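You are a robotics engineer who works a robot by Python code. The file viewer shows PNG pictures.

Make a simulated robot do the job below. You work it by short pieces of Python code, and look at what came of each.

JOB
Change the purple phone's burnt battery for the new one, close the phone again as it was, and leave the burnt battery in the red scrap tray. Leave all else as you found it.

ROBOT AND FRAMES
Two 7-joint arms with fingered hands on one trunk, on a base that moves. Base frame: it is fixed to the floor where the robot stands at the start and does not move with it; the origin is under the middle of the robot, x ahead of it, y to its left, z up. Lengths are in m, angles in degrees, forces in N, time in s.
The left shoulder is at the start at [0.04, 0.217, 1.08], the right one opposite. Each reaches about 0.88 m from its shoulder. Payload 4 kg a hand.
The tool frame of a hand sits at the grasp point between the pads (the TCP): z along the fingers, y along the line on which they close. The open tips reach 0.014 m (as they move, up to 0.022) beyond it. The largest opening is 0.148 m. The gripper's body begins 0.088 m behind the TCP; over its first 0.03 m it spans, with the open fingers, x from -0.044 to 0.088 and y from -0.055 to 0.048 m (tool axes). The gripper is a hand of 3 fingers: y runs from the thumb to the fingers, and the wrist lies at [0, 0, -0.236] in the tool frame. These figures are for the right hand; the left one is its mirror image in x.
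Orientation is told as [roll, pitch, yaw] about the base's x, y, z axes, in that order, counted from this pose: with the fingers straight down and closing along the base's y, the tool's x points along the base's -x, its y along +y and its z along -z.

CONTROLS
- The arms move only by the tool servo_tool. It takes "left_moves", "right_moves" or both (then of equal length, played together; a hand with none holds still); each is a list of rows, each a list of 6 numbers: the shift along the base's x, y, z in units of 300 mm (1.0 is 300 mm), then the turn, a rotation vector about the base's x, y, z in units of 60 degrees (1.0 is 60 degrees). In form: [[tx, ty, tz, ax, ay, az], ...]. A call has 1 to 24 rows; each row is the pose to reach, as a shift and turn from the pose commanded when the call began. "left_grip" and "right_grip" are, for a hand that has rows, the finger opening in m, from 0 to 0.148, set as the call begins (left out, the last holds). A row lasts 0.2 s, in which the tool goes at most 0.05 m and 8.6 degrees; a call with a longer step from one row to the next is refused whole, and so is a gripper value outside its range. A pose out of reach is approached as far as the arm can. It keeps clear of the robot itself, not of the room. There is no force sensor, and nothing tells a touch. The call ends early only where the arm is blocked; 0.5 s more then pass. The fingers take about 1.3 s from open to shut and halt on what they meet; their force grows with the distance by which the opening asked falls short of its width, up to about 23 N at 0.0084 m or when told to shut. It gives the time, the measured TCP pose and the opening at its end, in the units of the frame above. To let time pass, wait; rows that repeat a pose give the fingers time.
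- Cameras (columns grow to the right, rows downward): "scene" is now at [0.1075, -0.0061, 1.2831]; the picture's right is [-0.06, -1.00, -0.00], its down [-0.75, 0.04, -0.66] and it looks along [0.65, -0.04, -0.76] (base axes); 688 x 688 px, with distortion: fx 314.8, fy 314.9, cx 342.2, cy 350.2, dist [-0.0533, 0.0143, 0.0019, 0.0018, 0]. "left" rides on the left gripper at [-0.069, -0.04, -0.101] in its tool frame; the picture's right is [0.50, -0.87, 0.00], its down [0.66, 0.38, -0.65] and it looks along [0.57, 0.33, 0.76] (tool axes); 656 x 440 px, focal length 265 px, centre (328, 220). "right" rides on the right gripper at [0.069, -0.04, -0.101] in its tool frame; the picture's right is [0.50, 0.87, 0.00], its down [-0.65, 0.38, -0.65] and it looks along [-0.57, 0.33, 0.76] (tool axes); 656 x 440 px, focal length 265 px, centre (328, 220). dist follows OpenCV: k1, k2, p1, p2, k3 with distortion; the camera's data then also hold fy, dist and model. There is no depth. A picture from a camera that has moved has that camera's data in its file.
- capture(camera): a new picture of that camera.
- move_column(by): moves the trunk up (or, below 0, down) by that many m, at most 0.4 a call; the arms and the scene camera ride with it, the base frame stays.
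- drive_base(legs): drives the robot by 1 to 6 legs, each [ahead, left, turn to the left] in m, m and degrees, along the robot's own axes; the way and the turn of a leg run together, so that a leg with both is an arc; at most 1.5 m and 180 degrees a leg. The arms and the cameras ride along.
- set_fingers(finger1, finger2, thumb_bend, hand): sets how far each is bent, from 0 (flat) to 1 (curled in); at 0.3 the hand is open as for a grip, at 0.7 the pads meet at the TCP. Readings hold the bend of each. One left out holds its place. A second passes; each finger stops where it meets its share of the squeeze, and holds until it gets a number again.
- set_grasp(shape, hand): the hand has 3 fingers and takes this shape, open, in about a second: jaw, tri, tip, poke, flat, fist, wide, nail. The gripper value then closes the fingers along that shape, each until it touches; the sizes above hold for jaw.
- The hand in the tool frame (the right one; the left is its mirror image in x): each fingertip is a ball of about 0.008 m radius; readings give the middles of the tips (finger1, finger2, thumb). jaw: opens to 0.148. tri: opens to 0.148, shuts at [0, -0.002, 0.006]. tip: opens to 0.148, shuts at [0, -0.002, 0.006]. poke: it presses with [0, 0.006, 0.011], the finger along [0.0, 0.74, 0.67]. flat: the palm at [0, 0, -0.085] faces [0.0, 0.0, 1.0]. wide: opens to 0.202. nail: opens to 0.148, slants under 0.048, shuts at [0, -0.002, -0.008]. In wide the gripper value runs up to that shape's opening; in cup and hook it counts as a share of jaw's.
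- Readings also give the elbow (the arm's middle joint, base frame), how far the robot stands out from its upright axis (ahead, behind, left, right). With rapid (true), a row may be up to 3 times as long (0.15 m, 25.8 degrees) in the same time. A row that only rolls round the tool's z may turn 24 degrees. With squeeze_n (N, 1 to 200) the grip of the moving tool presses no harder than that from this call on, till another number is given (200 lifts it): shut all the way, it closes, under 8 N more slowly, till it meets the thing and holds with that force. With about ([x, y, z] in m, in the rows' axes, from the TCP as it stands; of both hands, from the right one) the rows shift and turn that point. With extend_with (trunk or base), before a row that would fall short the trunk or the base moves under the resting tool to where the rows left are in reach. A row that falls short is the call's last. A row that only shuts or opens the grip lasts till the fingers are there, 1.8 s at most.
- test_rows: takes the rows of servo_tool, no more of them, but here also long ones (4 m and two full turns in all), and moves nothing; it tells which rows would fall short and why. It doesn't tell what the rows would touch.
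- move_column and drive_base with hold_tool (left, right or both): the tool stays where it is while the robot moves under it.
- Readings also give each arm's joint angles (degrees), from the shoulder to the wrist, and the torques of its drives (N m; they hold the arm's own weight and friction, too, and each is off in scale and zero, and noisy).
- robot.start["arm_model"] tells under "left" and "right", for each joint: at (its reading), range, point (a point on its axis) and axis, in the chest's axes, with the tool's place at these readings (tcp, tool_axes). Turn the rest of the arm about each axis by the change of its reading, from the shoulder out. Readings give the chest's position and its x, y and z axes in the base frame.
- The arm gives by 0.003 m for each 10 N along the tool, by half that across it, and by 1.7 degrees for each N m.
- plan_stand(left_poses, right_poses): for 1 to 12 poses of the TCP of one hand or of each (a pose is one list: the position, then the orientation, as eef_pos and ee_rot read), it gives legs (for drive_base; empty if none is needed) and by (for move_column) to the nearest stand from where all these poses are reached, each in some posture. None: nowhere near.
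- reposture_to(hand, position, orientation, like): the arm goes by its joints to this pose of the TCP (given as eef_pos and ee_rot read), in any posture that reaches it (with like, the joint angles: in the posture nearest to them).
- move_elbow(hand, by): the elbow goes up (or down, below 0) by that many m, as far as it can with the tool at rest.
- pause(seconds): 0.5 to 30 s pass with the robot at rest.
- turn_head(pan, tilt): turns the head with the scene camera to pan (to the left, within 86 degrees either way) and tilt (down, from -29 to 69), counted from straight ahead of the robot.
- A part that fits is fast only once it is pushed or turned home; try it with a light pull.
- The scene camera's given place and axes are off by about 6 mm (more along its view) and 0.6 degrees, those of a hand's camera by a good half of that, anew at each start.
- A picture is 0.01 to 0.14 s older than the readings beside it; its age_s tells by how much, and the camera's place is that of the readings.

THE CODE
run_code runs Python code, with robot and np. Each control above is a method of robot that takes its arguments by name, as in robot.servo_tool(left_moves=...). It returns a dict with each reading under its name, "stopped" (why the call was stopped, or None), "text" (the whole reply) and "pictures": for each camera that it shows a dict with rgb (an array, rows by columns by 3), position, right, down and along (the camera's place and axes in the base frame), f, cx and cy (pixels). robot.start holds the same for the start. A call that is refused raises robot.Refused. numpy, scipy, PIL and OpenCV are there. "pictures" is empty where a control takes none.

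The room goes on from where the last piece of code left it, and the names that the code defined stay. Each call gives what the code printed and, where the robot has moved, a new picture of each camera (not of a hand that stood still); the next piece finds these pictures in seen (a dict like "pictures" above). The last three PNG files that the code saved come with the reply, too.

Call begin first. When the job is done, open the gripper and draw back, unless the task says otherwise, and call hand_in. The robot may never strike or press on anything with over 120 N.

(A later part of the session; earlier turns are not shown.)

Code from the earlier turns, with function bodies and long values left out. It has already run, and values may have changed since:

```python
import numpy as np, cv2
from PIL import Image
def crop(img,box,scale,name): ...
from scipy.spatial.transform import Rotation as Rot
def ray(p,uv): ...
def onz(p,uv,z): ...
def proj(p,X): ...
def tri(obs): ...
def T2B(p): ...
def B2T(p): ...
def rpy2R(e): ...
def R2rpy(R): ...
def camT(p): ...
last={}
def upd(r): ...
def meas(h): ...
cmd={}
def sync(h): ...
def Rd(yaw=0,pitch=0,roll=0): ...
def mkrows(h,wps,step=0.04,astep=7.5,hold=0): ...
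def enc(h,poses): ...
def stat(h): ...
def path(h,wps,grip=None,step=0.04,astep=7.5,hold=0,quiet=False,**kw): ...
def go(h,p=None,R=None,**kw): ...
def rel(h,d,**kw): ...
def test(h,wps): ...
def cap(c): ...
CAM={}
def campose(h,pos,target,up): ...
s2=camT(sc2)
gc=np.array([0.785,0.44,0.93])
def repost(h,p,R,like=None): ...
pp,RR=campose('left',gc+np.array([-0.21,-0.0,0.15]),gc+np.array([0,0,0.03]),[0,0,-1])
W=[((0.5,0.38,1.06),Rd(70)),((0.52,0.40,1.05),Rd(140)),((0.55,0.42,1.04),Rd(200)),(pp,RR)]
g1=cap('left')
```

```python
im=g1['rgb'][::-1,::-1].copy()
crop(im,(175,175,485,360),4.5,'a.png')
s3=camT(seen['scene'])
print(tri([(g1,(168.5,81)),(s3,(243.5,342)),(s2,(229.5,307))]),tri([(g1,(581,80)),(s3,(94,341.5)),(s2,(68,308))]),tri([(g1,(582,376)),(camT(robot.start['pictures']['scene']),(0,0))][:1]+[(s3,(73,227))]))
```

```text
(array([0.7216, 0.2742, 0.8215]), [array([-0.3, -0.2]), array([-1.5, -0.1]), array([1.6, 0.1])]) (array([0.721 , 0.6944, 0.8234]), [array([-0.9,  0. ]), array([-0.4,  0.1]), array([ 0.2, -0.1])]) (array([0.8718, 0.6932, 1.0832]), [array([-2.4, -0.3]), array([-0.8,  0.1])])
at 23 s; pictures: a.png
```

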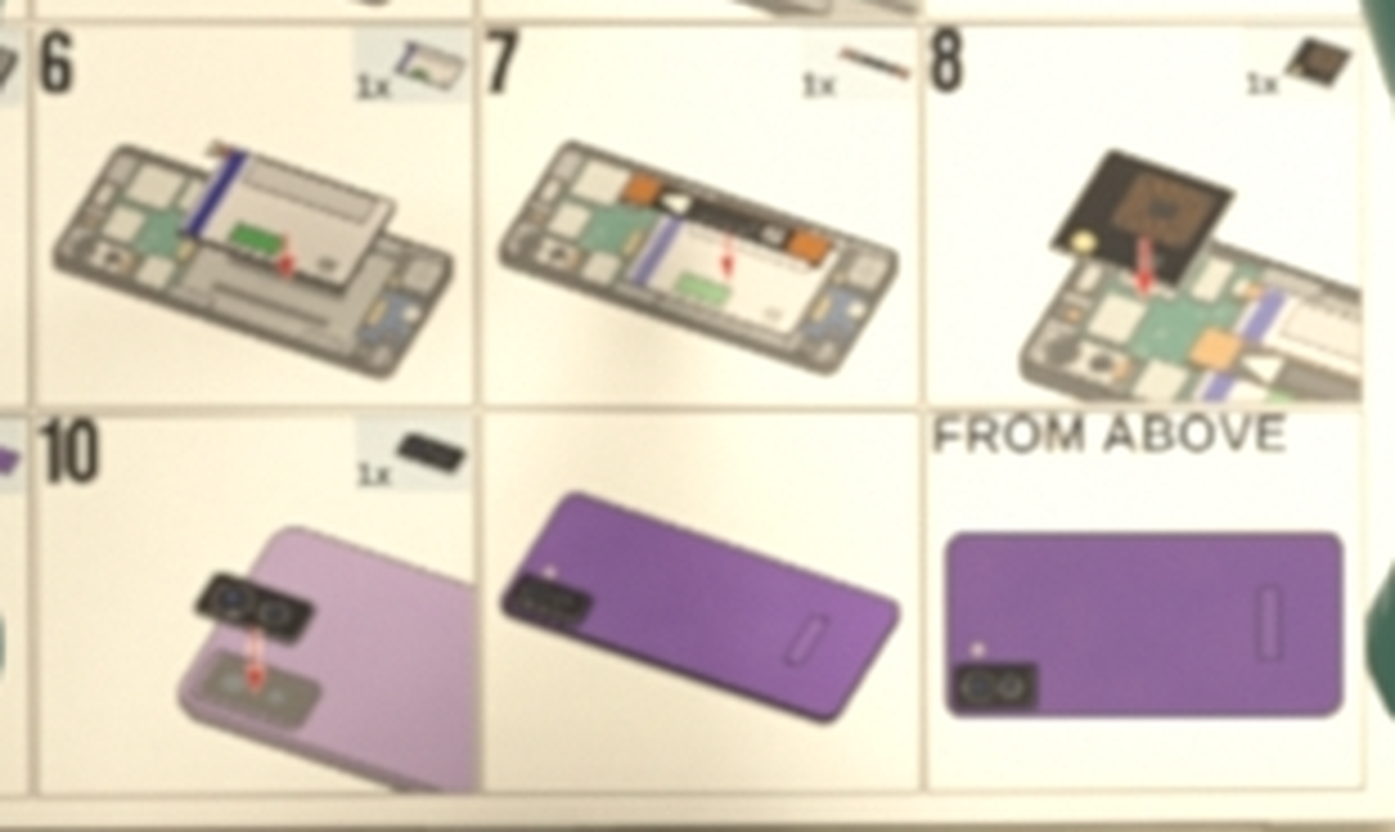

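```python
rel('left',(0,0.09,-0.02))
g2=cap('left')
crop(g2['rgb'][::-1,::-1].copy(),(170,130,490,350),4,'a.png')
path('left',[((0.55,0.44,1.04),Rd(200)),((0.52,0.42,1.05),Rd(140))])
path('left',[((0.48,0.42,1.05),Rd(70)),((0.42,0.42,1.05),Rd(20))])
go('right',(0.45,-0.05,0.96),Rd(0))
print(last['right_joint angles'])
```

```text
left t=24.8 pos [0.6673 0.5304 0.9928] rpy [   9.8   16.6 -148.7] err mm [-0.6  0.8  2.4] deg [ 0.1  0.2 -0.2] w 0.1478 stopped None
left t=28.4 pos [0.518 0.417 1.053] rpy [ -0.3  -0.2 139.8] err mm [-2. -3.  3.] deg [ 0.4 -0.  -0.3] w 0.1478 stopped None
left t=32.2 pos [0.4178 0.4202 1.0518] rpy [ 0.  -0.3 19.8] err mm [-2.2  0.2  1.8] deg [ 0.1 -0.3 -0.1] w 0.1478 stopped None
right t=35.0 pos [ 0.4466 -0.0502  0.9646] rpy [0.  0.1 0.2] err mm [-3.4 -0.2  4.6] deg [-0.   0.1  0.2] w 0.1481 stopped None
[81.8, 21.5, -78.4, 107.5, -138.7, 124.9, 131.0]
at 35 s; pictures: scene, right, left, a.png
```

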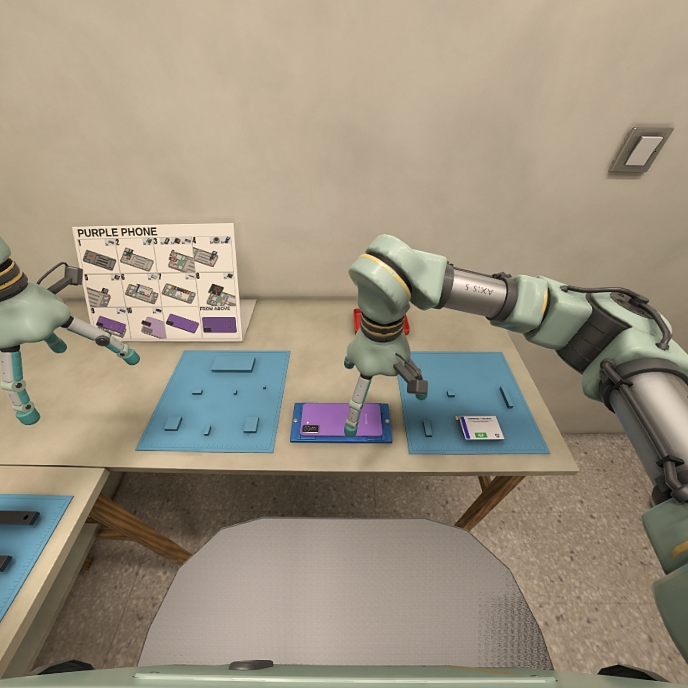

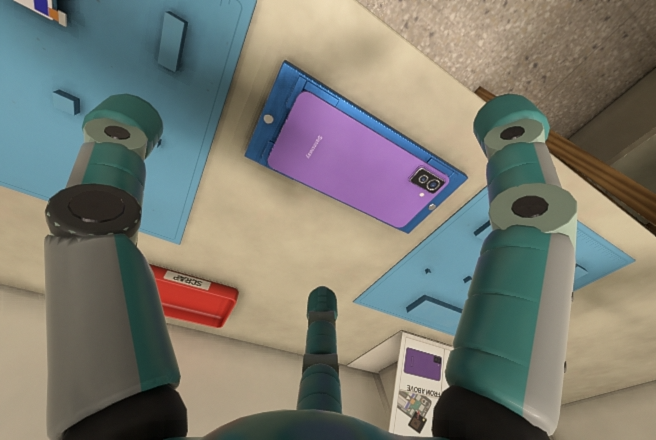

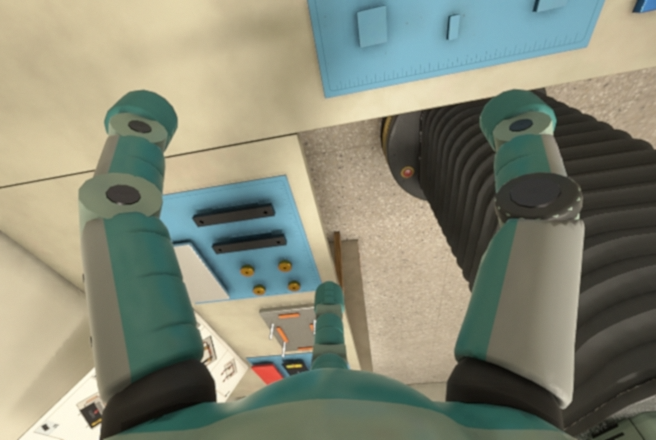

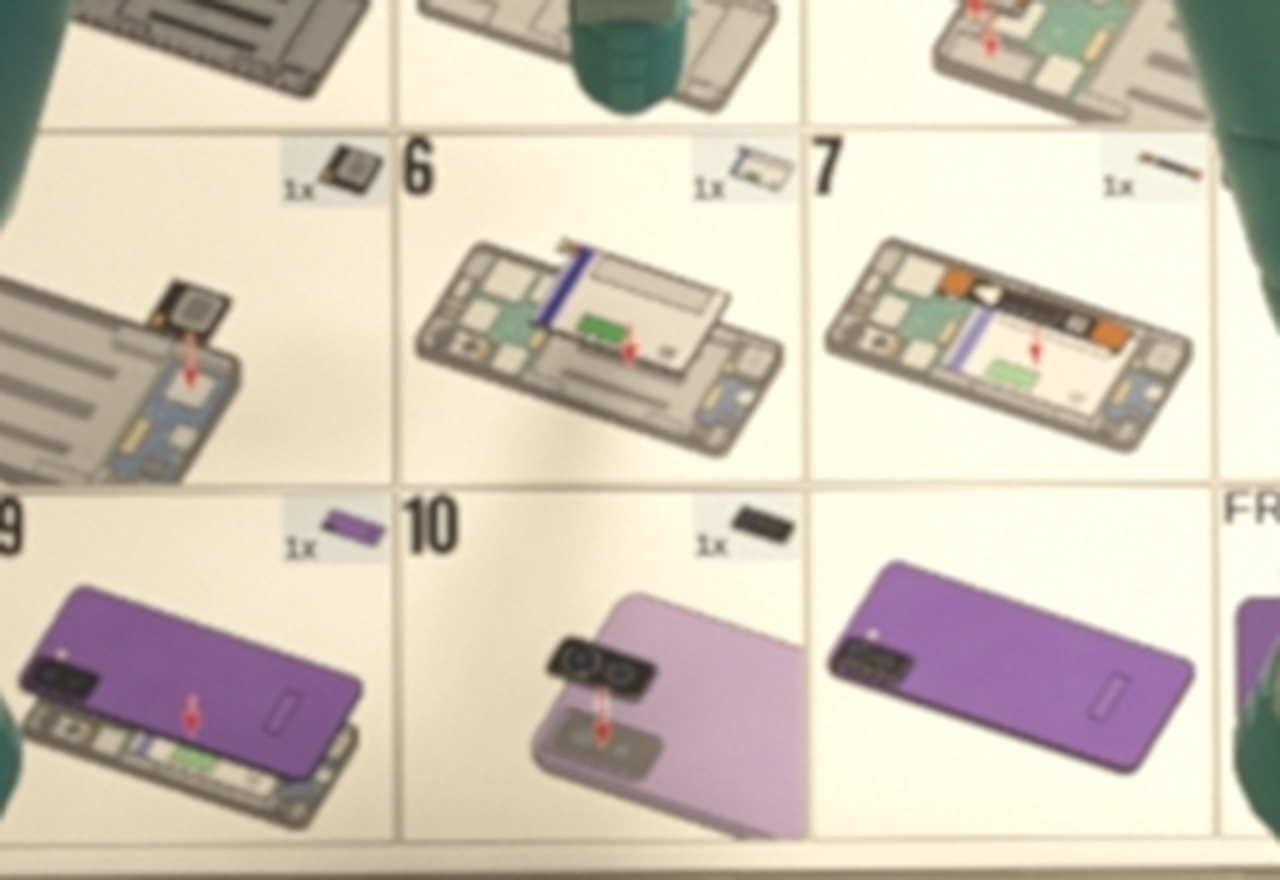

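```python
V=[]
def snap(h='right',tag=''):
    c=cap(h); p,R=meas(h); c['tp']=p; c['tR']=R; c['tag']=tag; c['hand']=h; V.append(c); return c
upd(robot.pause(seconds=1)); stat('right')
snap(tag='y0 high')
go('right',(0.475,-0.005,0.90),Rd(0)); upd(robot.pause(seconds=0.5)); stat('right'); snap()
for yaw in (45,90,135,180):
    go('right',(0.475,0.0,0.90),Rd(yaw)); upd(robot.pause(seconds=0.5)); stat('right'); snap(tag=str(yaw))
def sheet(cs,name,box=(130,0,530,300),sc=1.6,cols=2):
    ims=[cv2.resize(c['rgb'][box[1]:box[3],box[0]:box[2]],None,fx=sc,fy=sc,interpolation=cv2.INTER_CUBIC) for c in cs]
    while len(ims)%cols: ims.append(ims[0]*0)
    Image.fromarray(np.vstack([np.hstack(ims[i:i+cols]) for i in range(0,len(ims),cols)])).save(name)
sheet(V[1:5],'a.png')
```

```text
right t=36.0 pos [ 0.4469 -0.0499  0.9642] rpy [ 0.   0.2 -0.1] err mm [-3.1  0.1  4.2] deg [ 0.   0.2 -0. ] w 0.1481 stopped None
right t=37.0 pos [ 0.4719 -0.0057  0.9029] rpy [-0.1  0.3 -0.1] err mm [-3.1 -0.7  2.9] deg [-0.1  0.3 -0. ] w 0.1481 stopped None
right t=37.5 pos [ 0.4721 -0.0053  0.903 ] rpy [ 0.   0.2 -0.1] err mm [-2.9 -0.3  3. ] deg [ 0.   0.2 -0. ] w 0.1481 stopped None
right t=39.2 pos [0.4743 0.0007 0.9029] rpy [-0.   0.3 45. ] err mm [-0.7  0.7  2.9] deg [-0.2  0.2 -0. ] w 0.1481 stopped None
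right t=39.7 pos [0.4742 0.0006 0.903 ] rpy [-0.1  0.3 44.8] err mm [-0.8  0.6  3. ] deg [-0.3  0.1 -0.1] w 0.1481 stopped None
right t=42.2 pos [ 0.4724 -0.0017  0.9032] rpy [ 0.2  0.3 89.9] err mm [-2.6 -1.7  3.2] deg [-0.3  0.2 -0.2] w 0.1481 stopped None
right t=42.7 pos [ 0.4726 -0.0016  0.9029] rpy [ 0.2  0.3 89.9] err mm [-2.4 -1.6  2.9] deg [-0.3  0.2 -0.2] w 0.1481 stopped None
right t=44.5 pos [ 0.4724 -0.0011  0.9034] rpy [  0.1   0.1 135. ] err mm [-2.6 -1.1  3.4] deg [-0.1 -0.   0. ] w 0.1481 stopped None
right t=45.0 pos [ 0.4734 -0.0006  0.9029] rpy [  0.    0.1 135. ] err mm [-1.6 -0.6  2.9] deg [-0.1 -0.1 -0. ] w 0.1481 stopped None
right t=46.6 pos [ 0.4733 -0.0012  0.9028] rpy [  0.1  -0.2 179.9] err mm [-1.7 -1.2  2.8] deg [-0.1  0.2 -0.1] w 0.1481 stopped None
right t=47.1 pos [ 0.4733 -0.0012  0.9027] rpy [  0.1  -0.2 179.8] err mm [-1.7 -1.2  2.7] deg [-0.1  0.2 -0.2] w 0.1481 stopped None
at 47 s; pictures: scene, right, a.png
```

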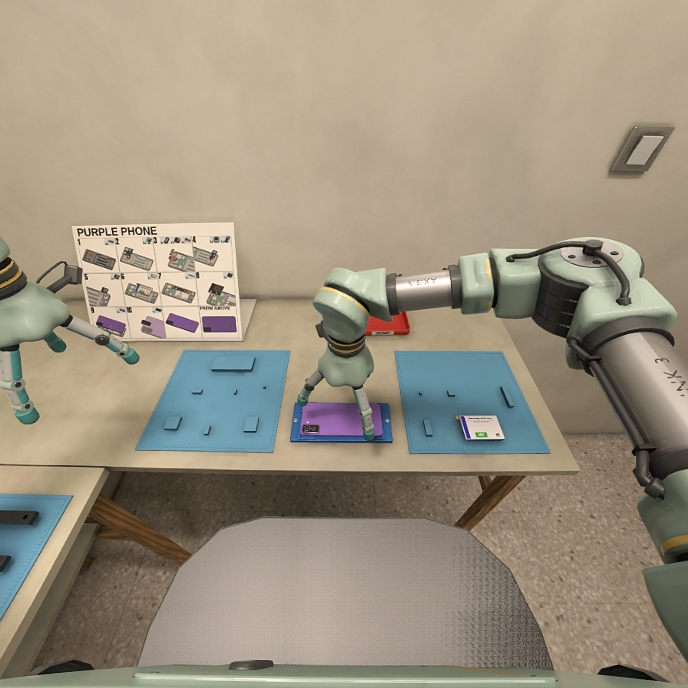

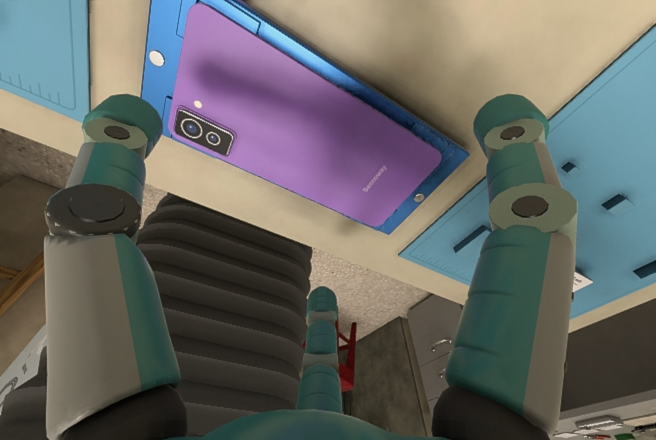

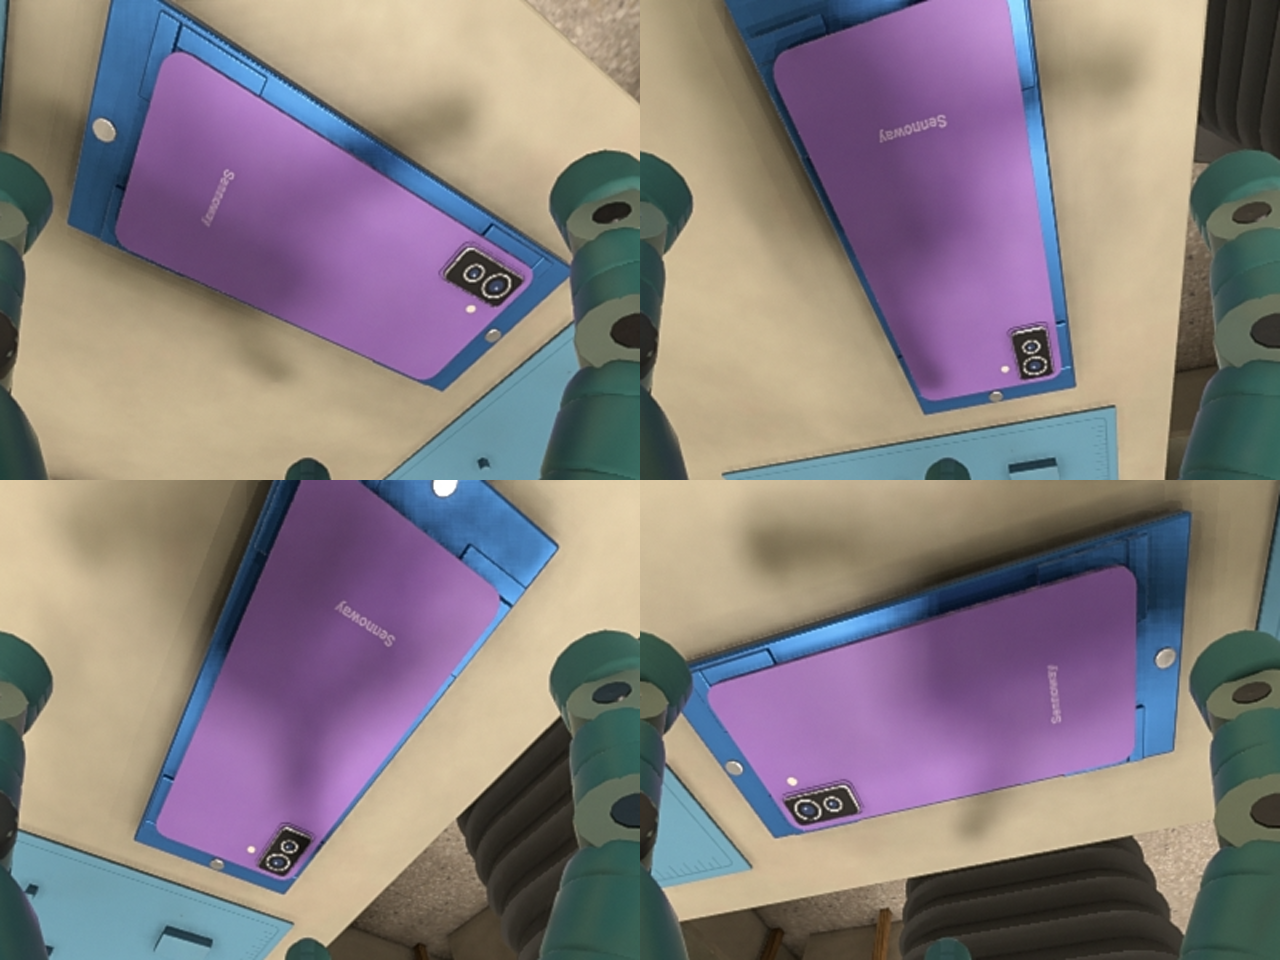

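```python
from scipy.optimize import least_squares
def blob(c,uv,r=8,dark=False):
    u,v=int(round(uv[0])),int(round(uv[1]))
    if u-r<0 or v-r<0 or u+r>=656 or v+r>=440: return None
    a=c['rgb'][v-r:v+r+1,u-r:u+r+1].astype(float)
    g=a[...,0] if not dark else a[...,1]
    lo=np.median(np.r_[g[0],g[-1],g[:,0],g[:,-1]]); hi=np.percentile(g,99)
    w=np.clip((g-lo)/(hi-lo)*1.6-0.3,0,1)
    n,lab=cv2.connectedComponents((w>0.2).astype(np.uint8))
    ys,xs=np.mgrid[-r:r+1,-r:r+1]
    best=min(range(1,n),key=lambda i:np.hypot(xs[lab==i].mean(),ys[lab==i].mean())-0.02*(lab==i).sum())
    m=cv2.dilate((lab==best).astype(np.uint8),np.ones((3,3),np.uint8))>0
    w=w*m
    return np.array([u+(w*xs).sum()/w.sum(),v+(w*ys).sum()/w.sum()])
SR=tri([(V[1],(195,81)),(V[5],(419,198)),(V[4],(458,111))])[0]
SL=tri([(V[1],(438,209)),(V[5],(156,58)),(V[4],(189,180))])[0]
FL=tri([(V[1],(424,193)),(V[5],(198,104)),(V[4],(225,188))])[0]
print(SR,SL,FL)
obs=[]
for i,c in enumerate(V):
    for j,(X,r,dk) in enumerate([(SR,13,False),(SL,11,False),(FL,6,True)]):
        uv=proj(c,X)[0]; b=blob(c,uv,r,dk)
        if b is not None: obs.append((i,j,b)); print(i,j,uv,b)
```

```text
[ 0.4731 -0.0856  0.8368] [0.4742 0.1036 0.8372] [0.4649 0.0769 0.8449]
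0 0 [276.8417 120.1253] [267.9534 118.9263]
0 1 [438.3182 207.8262] [441.0186 211.6884]
0 2 [428.1562 195.9604] [422.9406 193.8996]
1 0 [203.8263  81.9704] [195.505   81.0191]
1 1 [443.6312 211.5741] [448.9423 216.1706]
1 2 [429.9977 195.4675] [424.9319 192.5254]
2 1 [356.5405 249.6239] [358.4755 255.9923]
2 2 [362.2063 232.9941] [357.7313 230.286 ]
3 1 [268.7316 241.293 ] [266.7576 238.0735]
3 2 [289.7913 232.0271] [286.5681 230.5124]
4 0 [462.154  111.7603] [457.8095 111.1151]
4 1 [191.5083 179.5975] [190.2201 178.0622]
4 2 [227.5883 187.762 ] [224.6326 187.9246]
5 0 [422.7927 197.7153] [421.2824 198.238 ]
5 1 [162.5797  56.3316] [156.8698  58.2788]
5 2 [203.726  102.0233] [199.1695 104.3561]
at 47 s; pictures: none, as the robot has not moved
```

```python
def fixcam(c,x=None):
    h=c['hand']; x=CAL[h] if x is None else x
    q=dict(c); A=np.stack([c['right'],c['down'],c['along']],1)
    A=Rot.from_matrix(A).as_matrix()
    q['position']=c['position']+A@x[:3]
    A2=A@Rot.from_rotvec(x[3:6]).as_matrix()
    q['right'],q['down'],q['along']=A2.T
    return q
def ba(obs,X0,x0=np.zeros(6),prior=True,views=None):
    views=V if views is None else views
    def f(z):
        X=z[6:].reshape(-1,3); cs={}
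        res=[]
        for i,j,uv in obs:
            if i not in cs: cs[i]=fixcam(views[i],z[:6])
            res+=list(proj(cs[i],X[j])[0]-uv)
        res+=list(z[:3]/0.003*0.4)+list(z[3:6]/np.radians(0.35)*0.4)
        return np.array(res)
    o=least_squares(f,np.r_[x0,np.ravel(X0)],x_scale=0.001,loss='soft_l1')
    r=f(o.x)[:-6].reshape(-1,2)
    print('mount mm',o.x[:3]*1000,'deg',np.degrees(o.x[3:6]),'rms',np.sqrt((r**2).mean()))
    return o.x[:6],o.x[6:].reshape(-1,3),r
def sh(x,y,k): return np.array([(x-640*(k%2)+.5)/1.6-.5+130,(y-480*(k//2)+.5)/1.6-.5])
obs=[(0,0,(268,119)),(0,1,(432,207)),(1,0,sh(104,130,0)),(1,1,sh(493,335,0)),(1,2,sh(470,309,0)),(2,1,sh(996,396,1)),(2,2,sh(1005,369,1)),(3,1,sh(216,864,2)),(3,2,sh(251,849,2)),(4,0,sh(1165,657,3)),(4,1,sh(734,768,3)),(4,2,sh(792,781,3)),(5,0,(419,198)),(5,1,(156,58)),(5,2,(198.5,104))]
x,X,r=ba(obs,[SR,SL,FL]); print(X); print(r)
CAL={'right':x,'left':np.zeros(6)}
```

```text
mount mm [ 1.653  -2.0943 -1.8095] deg [-0.2824  0.874  -0.4818] rms 0.4035718345294484
[[ 0.4746 -0.0889  0.833 ]
 [ 0.472   0.1053  0.8326]
 [ 0.4625  0.0775  0.8404]]
[[ 0.1693  0.0221]
 [ 0.859  -0.8009]
 [-0.7375  0.0028]
 [-0.2855  0.2368]
 [ 0.0174 -0.2123]
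 [ 0.1735  0.4352]
 [ 0.162   0.1801]
 [ 0.5109  0.314 ]
 [ 0.0132  0.141 ]
 [-0.2748  0.2298]
 [-0.8894 -0.2157]
 [-0.392  -0.1102]
 [-0.1476 -0.4036]
 [ 0.8056 -0.087 ]
 [ 0.3441  0.0386]]
at 47 s; pictures: none, as the robot has not moved
```

```python
for c in V: print(c['tR'].T@(c['position']-c['tp']), np.degrees(Rot.from_matrix(c['tR'].T@np.stack([c['right'],c['down'],c['along']],1)@CAM['right'][1].T).as_rotvec()))
cmd['right']=(cmd['right'][0]+np.array([-0.0017,-0.0007,0.0029]),cmd['right'][1])
c=V[1]; CAM['right']=(c['tR'].T@(c['position']-c['tp']),c['tR'].T@np.stack([c['right'],c['down'],c['along']],1))
def tips(h,p,R): return p+np.array(last[h+'_fingertips'])@R.T
pp,RR=campose('right',np.array([0.33,0.0,0.90]),np.array([0.5,0.0,0.925]),[0,0,-1])
print(pp,R2rpy(RR),tips('right',pp,RR))
test('right',[((0.45,0,0.95),Rd(90)),((0.45,0,0.95),Rd(20)),(pp,RR)])
```

```text
[ 0.0679 -0.0392 -0.0998] [ 0.0914 -0.1369  0.1093]
[ 0.0683 -0.0381 -0.0998] [ 0.127  -0.1342  0.171 ]
[ 0.0688 -0.0393 -0.1003] [-0.0191 -0.0216 -0.1125]
[ 0.0675 -0.0402 -0.1016] [ 0.0481 -0.0416 -0.0279]
[ 0.0675 -0.0397 -0.101 ] [-0.0137 -0.082   0.052 ]
[ 0.0687 -0.0406 -0.1016] [ 0.082  -0.0325 -0.1145]
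[ 0.4562 -0.0008  0.9124] [ 37.995  -47.021  -46.7659] [[ 0.4391  0.0708  0.874 ]
 [ 0.5053 -0.0004  0.9784]
 [ 0.4394 -0.072   0.8752]]
right hand would fall short: row 3 (row 3: the arm would meet the robot's body; short by 0.002 m and 13.0 degrees; another posture of the arm reaches the last pose; with extend_with the robot looks for a place from which the rows are in reach)
right fingertips at the last pose, as now bent (base frame): [[0.73, -0.061, 0.874], [0.764, -0.152, 0.978], [0.676, -0.192, 0.875]]
at 47 s; pictures: scene
```

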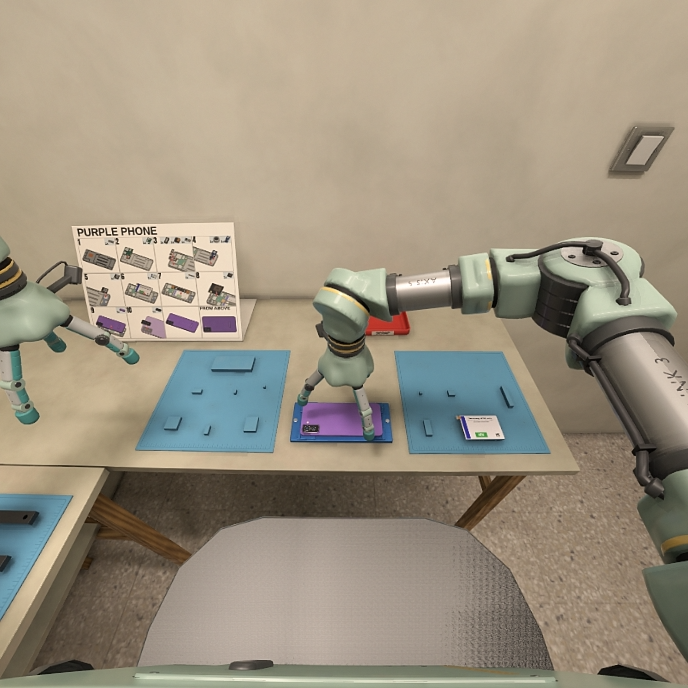

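```python
CAM['right']=(np.mean([c['tR'].T@(c['position']-c['tp']) for c in V],0),Rot.from_matrix([c['tR'].T@np.stack([c['right'],c['down'],c['along']],1) for c in V]).mean().as_matrix())
print(CAM['right'])
pa,Ra=campose('right',np.array([0.345,-0.06,0.905]),np.array([0.5,0.0,0.905]),[0,0,-1])
print(pa,R2rpy(Ra),tips('right',pa,Ra))
path('right',[((0.47,0,0.95),Rd(90)),((0.47,-0.02,0.95),Rd(20))])
test('right',[(pa+[0,0,0.03],Ra),(pa,Ra)])
pb,Rb=campose('right',np.array([0.44,-0.2,0.905]),np.array([0.475,0.0,0.905]),[0,0,-1])
print(pb,R2rpy(Rb),tips('right',pb,Rb))
test('right',[(pb+[0,0,0.03],Rb),(pb,Rb)])
```

```text
(array([ 0.0681, -0.0395, -0.1007]), array([[ 0.4991, -0.6555, -0.5668],
       [ 0.8666,  0.3775,  0.3264],
       [-0.    , -0.6541,  0.7564]]))
[ 0.464  -0.0137  0.8987] [ 29.9931 -40.9587 -20.2049] [[ 0.4173  0.0451  0.8633]
 [ 0.5182  0.0075  0.9569]
 [ 0.469  -0.0881  0.8643]]
right t=52.0 pos [ 0.4693 -0.0203  0.9502] rpy [-0.3  0.4 19.8] err mm [-0.7 -0.3  0.2] deg [-0.4  0.3 -0.2] w 0.1481 stopped None
right hand would fall short: row 1, 2 (row 1: joint 5, 7 at its end (1 is at the shoulder); short by 0.007 m and 16.0 degrees; another posture of the arm reaches the last pose; with extend_with the robot looks for a place from which the rows are in reach)
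right fingertips at the last pose, as now bent (base frame): [[0.7, -0.077, 0.864], [0.779, -0.15, 0.957], [0.697, -0.219, 0.864]]
[ 0.4618 -0.0742  0.8987] [ 29.9931 -40.9587  38.7075] [[ 0.3873 -0.0838  0.8633]
 [ 0.4717 -0.0168  0.9569]
 [ 0.528  -0.1084  0.8643]]
every row is in reach
right fingertips at the last pose, as now bent (base frame): [[0.624, -0.184, 0.864], [0.727, -0.154, 0.957], [0.743, -0.26, 0.864]]
at 52 s; pictures: scene, right
```

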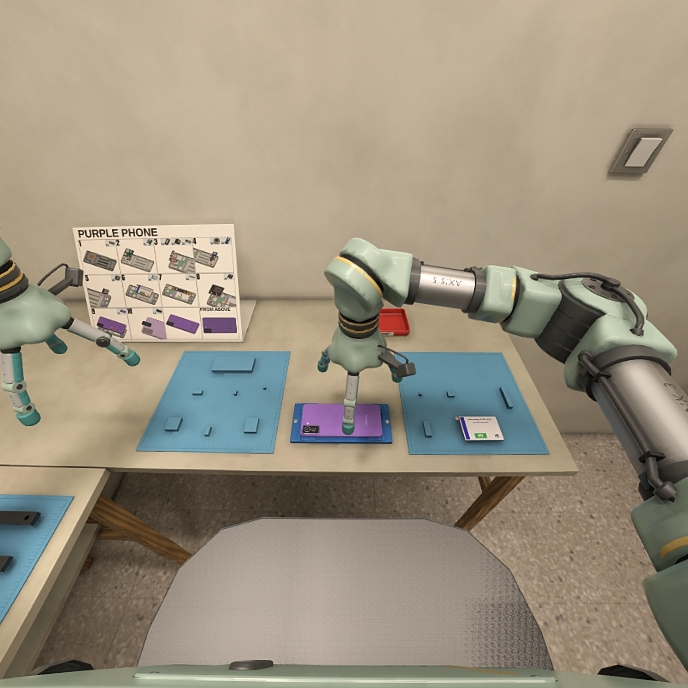

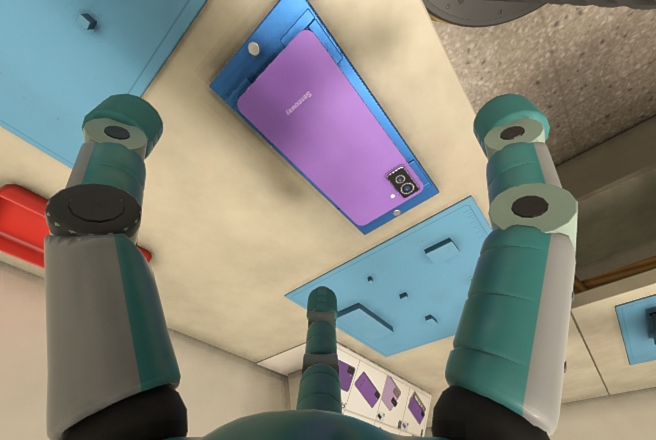

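```python
snap()
path('right',[(pb+[0,0,0.04],Rb),(pb,Rb)]); upd(robot.pause(seconds=0.5)); cb=snap()
pa,Ra=campose('right',np.array([0.36,-0.115,0.90]),np.array([0.48,0.0,0.90]),[0,0,-1])
print(pa,R2rpy(Ra),tips('right',pa,Ra))
test('right',[(pa,Ra)])
path('right',[(pa,Ra)]); upd(robot.pause(seconds=0.5)); ca=snap()
crop(cb['rgb'][::-1,::-1].copy(),(180,250,480,440),4,'a.png')
crop(ca['rgb'][::-1,::-1].copy(),(160,250,500,440),4,'b.png')
```

```text
right t=54.4 pos [ 0.4622 -0.0738  0.9007] rpy [ 29.9 -41.   38.8] err mm [0.5 0.4 2. ] deg [-0.  -0.1  0.1] w 0.1481 stopped None
[ 0.452  -0.0265  0.8937] [ 29.9931 -40.9587   2.4149] [[ 0.3863  0.0099  0.8583]
 [ 0.494   0.0139  0.9519]
 [ 0.4852 -0.0932  0.8593]]
every row is in reach
right fingertips at the last pose, as now bent (base frame): [[0.658, -0.097, 0.859], [0.759, -0.134, 0.952], [0.71, -0.23, 0.859]]
right t=59.1 pos [ 0.4527 -0.0261  0.8928] rpy [ 29.7 -40.7   2.8] err mm [ 0.7  0.4 -0.9] deg [-0.2  0.2  0.1] w 0.1481 stopped None
at 60 s; pictures: scene, right, a.png, b.png
```

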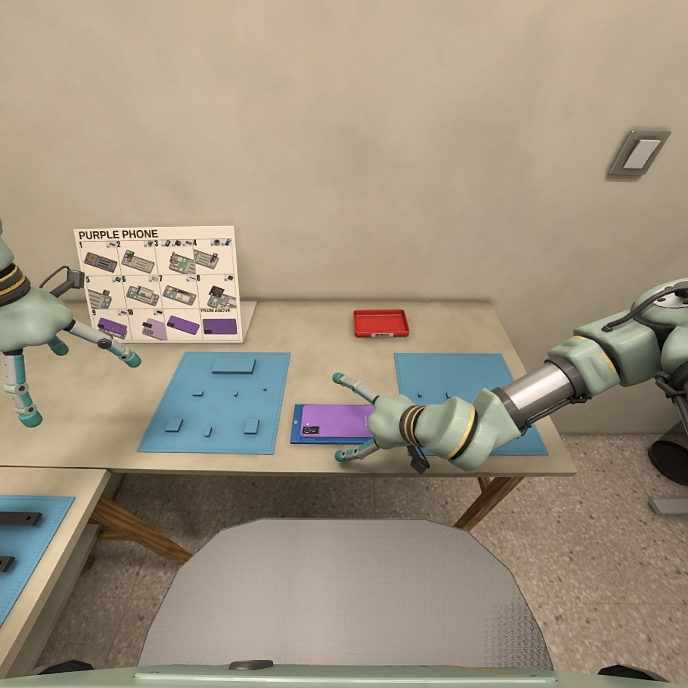

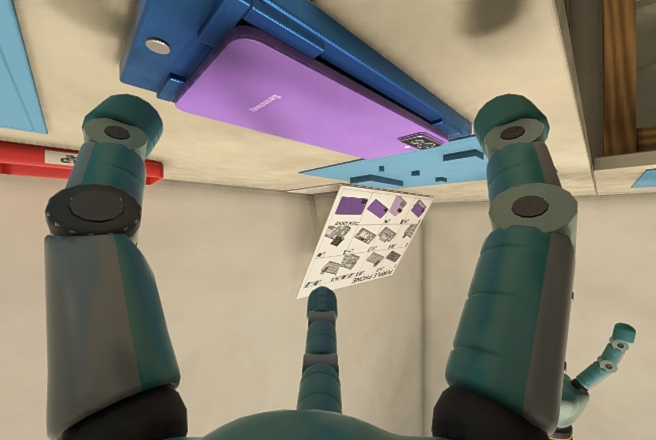

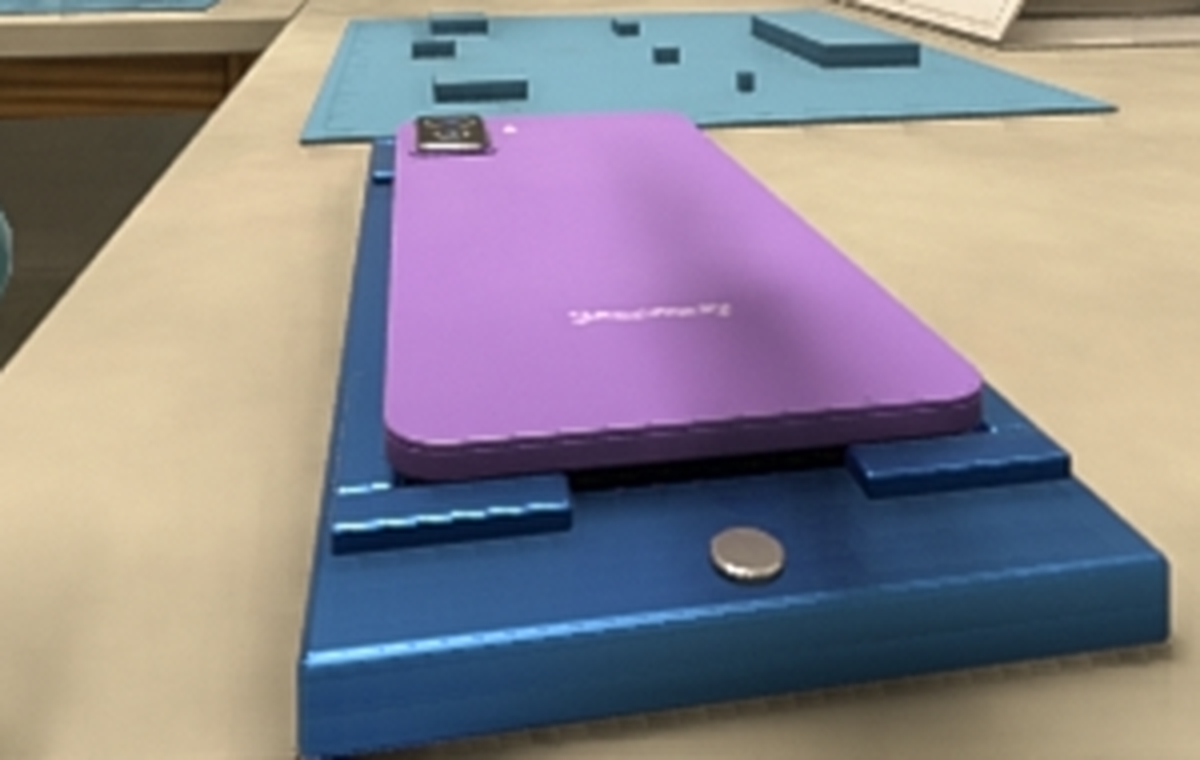

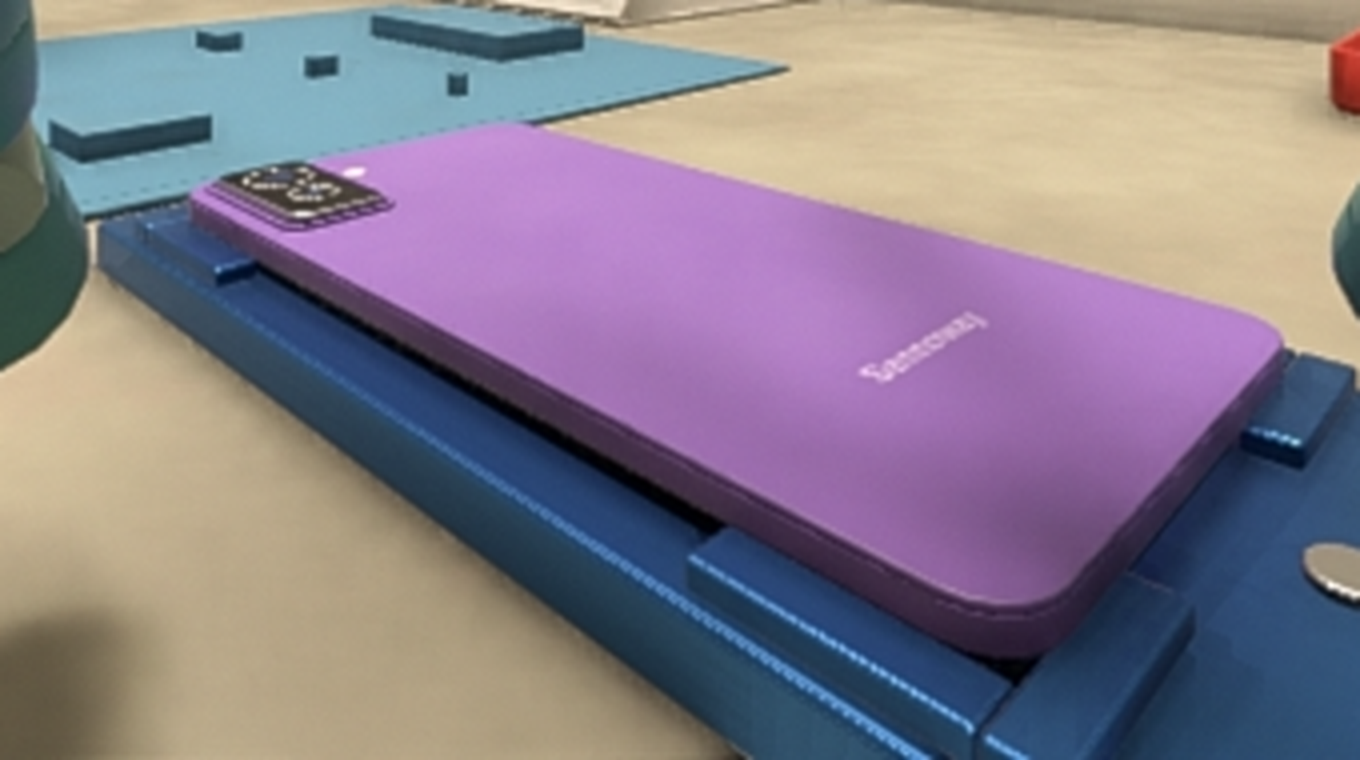

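```python
path('right',[(pa+[0,0,0.05],Ra),((0.47,-0.02,0.96),Rd(60))]); upd(robot.pause(seconds=0.5)); snap()
def blob2(c,X,rad,ch=0):
    # threshold centroid inside a projected disc 1.6x the dot
    q=fixcam(c); a=np.linspace(0,2*np.pi,24,endpoint=False)
    ring=proj(q,X+np.stack([np.cos(a),np.sin(a),0*a],1)*rad*1.7)
    if ring.min()<1 or ring[:,0].max()>654 or ring[:,1].max()>438: return None
    m=np.zeros((440,656),np.uint8); cv2.fillPoly(m,[np.round(ring).astype(np.int32)],1)
    g=c['rgb'][...,ch].astype(float); lo=np.percentile(g[m>0],25); hi=np.percentile(g[m>0],90)
    w=np.clip((g-lo)/(hi-lo)*2-0.4,0,1)*m
    ys,xs=np.mgrid[:440,:656]
    return np.array([(w*xs).sum(),(w*ys).sum()])/w.sum()
PTS=X.copy()
for it in range(2):
    obs=[]
    for i,c in enumerate(V):
        for j,(rad,ch) in enumerate([(0.004,0),(0.004,0),(0.002,1)]):
            if i in(7,8) and j==1: continue
            b=blob2(c,PTS[j],rad,ch)
            if b is not None: obs.append((i,j,b))
    x,PTS,r=ba(obs,PTS,CAL['right']); CAL['right']=x
print(PTS)
for o,rr in zip(obs,r): print(o[0],o[1],np.round(rr,1),end='; ')
def ortho(c,z,x0,x1,y0,y1,res=0.0002,fix=True):
    q=fixcam(c) if (fix and 'hand' in c) else c
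    xs=np.arange(x1,x0,-res); ys=np.arange(y1,y0,-res)
    G=np.stack(np.meshgrid(xs,ys,indexing='ij'),-1).reshape(-1,2)
    G=np.c_[G,np.full(len(G),z)]-q['position']
    cc=np.stack([G@q['right'],G@q['down'],G@q['along']],1); xn=cc[:,0]/cc[:,2]; yn=cc[:,1]/cc[:,2]
    if 'dist' in q:
        k1,k2,p1,p2,k3=q['dist']; r2=xn*xn+yn*yn; f=1+k1*r2+k2*r2*r2
        xn,yn=xn*f+2*p1*xn*yn+p2*(r2+2*xn*xn),yn*f+p1*(r2+2*yn*yn)+2*p2*xn*yn
    u=(xn*q['f']+q['cx']).reshape(len(xs),len(ys)).astype(np.float32); v=(yn*q.get('fy',q['f'])+q['cy']).reshape(len(xs),len(ys)).astype(np.float32)
    return cv2.remap(c['rgb'],u,v,cv2.INTER_CUBIC)
def grid(im,x0,x1,y0,y1,res=0.0002,step=0.01):
    im=im.copy()
    for xx in np.arange(np.ceil(x0/step)*step,x1,step):
        v=int(round((x1-xx)/res)); cv2.line(im,(0,v),(12,v),(255,255,0),1); cv2.putText(im,'%d'%round(xx*1000),(14,v+4),0,0.4,(255,255,0),1)
        for yy in np.arange(np.ceil(y0/step)*step,y1,step):
            u=int(round((y1-yy)/res)); cv2.circle(im,(u,v),1,(255,255,0),-1)
    for yy in np.arange(np.ceil(y0/step)*step,y1,step):
        u=int(round((y1-yy)/res)); cv2.putText(im,'%d'%round(yy*1000),(u-10,12),0,0.4,(255,255,0),1)
    return im
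BOX=(0.415,0.53,-0.11,0.125)
def oshow(cs,z,name,box=None,res=0.0002,step=0.01,horiz=False):
    box=BOX if box is None else box
    ims=[grid(ortho(c,z,*box,res),*box,res,step) for c in cs]
    Image.fromarray(np.hstack(ims) if horiz else np.vstack(ims)).save(name)
oshow([V[1],V[4]],PTS[2][2],'a.png')
```

```text
right t=62.4 pos [ 0.4681 -0.0204  0.9593] rpy [ 0.1  0.3 60.4] err mm [-1.9 -0.4 -0.7] deg [-0.2  0.2  0.3] w 0.1481 stopped None
mount mm [ 3.2443 -2.8319  0.5529] deg [-0.2625  0.5022 -0.6653] rms 0.5607688207202612
mount mm [ 3.2308 -2.8191  1.471 ] deg [-0.152   0.4768 -0.7102] rms 0.4699366685293894
[[ 0.4745 -0.089   0.8315]
 [ 0.4718  0.1053  0.8326]
 [ 0.4625  0.0763  0.8396]]
0 0 [ 0.2 -0.7]; 0 1 [-0.2  0. ]; 0 2 [0.7 0.3]; 1 0 [-0.9 -0.7]; 1 1 [-0.2 -0. ]; 1 2 [-0.   0.3]; 2 1 [ 0.  -0.2]; 2 2 [0.4 0.4]; 3 1 [0.3 0. ]; 3 2 [0.2 0. ]; 4 0 [-0.1 -0.7]; 4 1 [0.6 0.2]; 4 2 [-0.  -0.3]; 5 0 [-0.7 -0.5]; 5 1 [-0.5 -0.2]; 5 2 [1.4 0.3]; 6 0 [-0.3  0.7]; 6 1 [-0.3  0.3]; 6 2 [-0.2  1.3]; 7 0 [0.1 0.5]; 7 2 [ 0.2 -0.5]; 8 0 [ 0.  -0.1]; 8 2 [ 0.  -0.7]; 9 1 [-0.1 -0.1]; 9 2 [-0.   0.7];
at 63 s; pictures: scene, right, a.png
```

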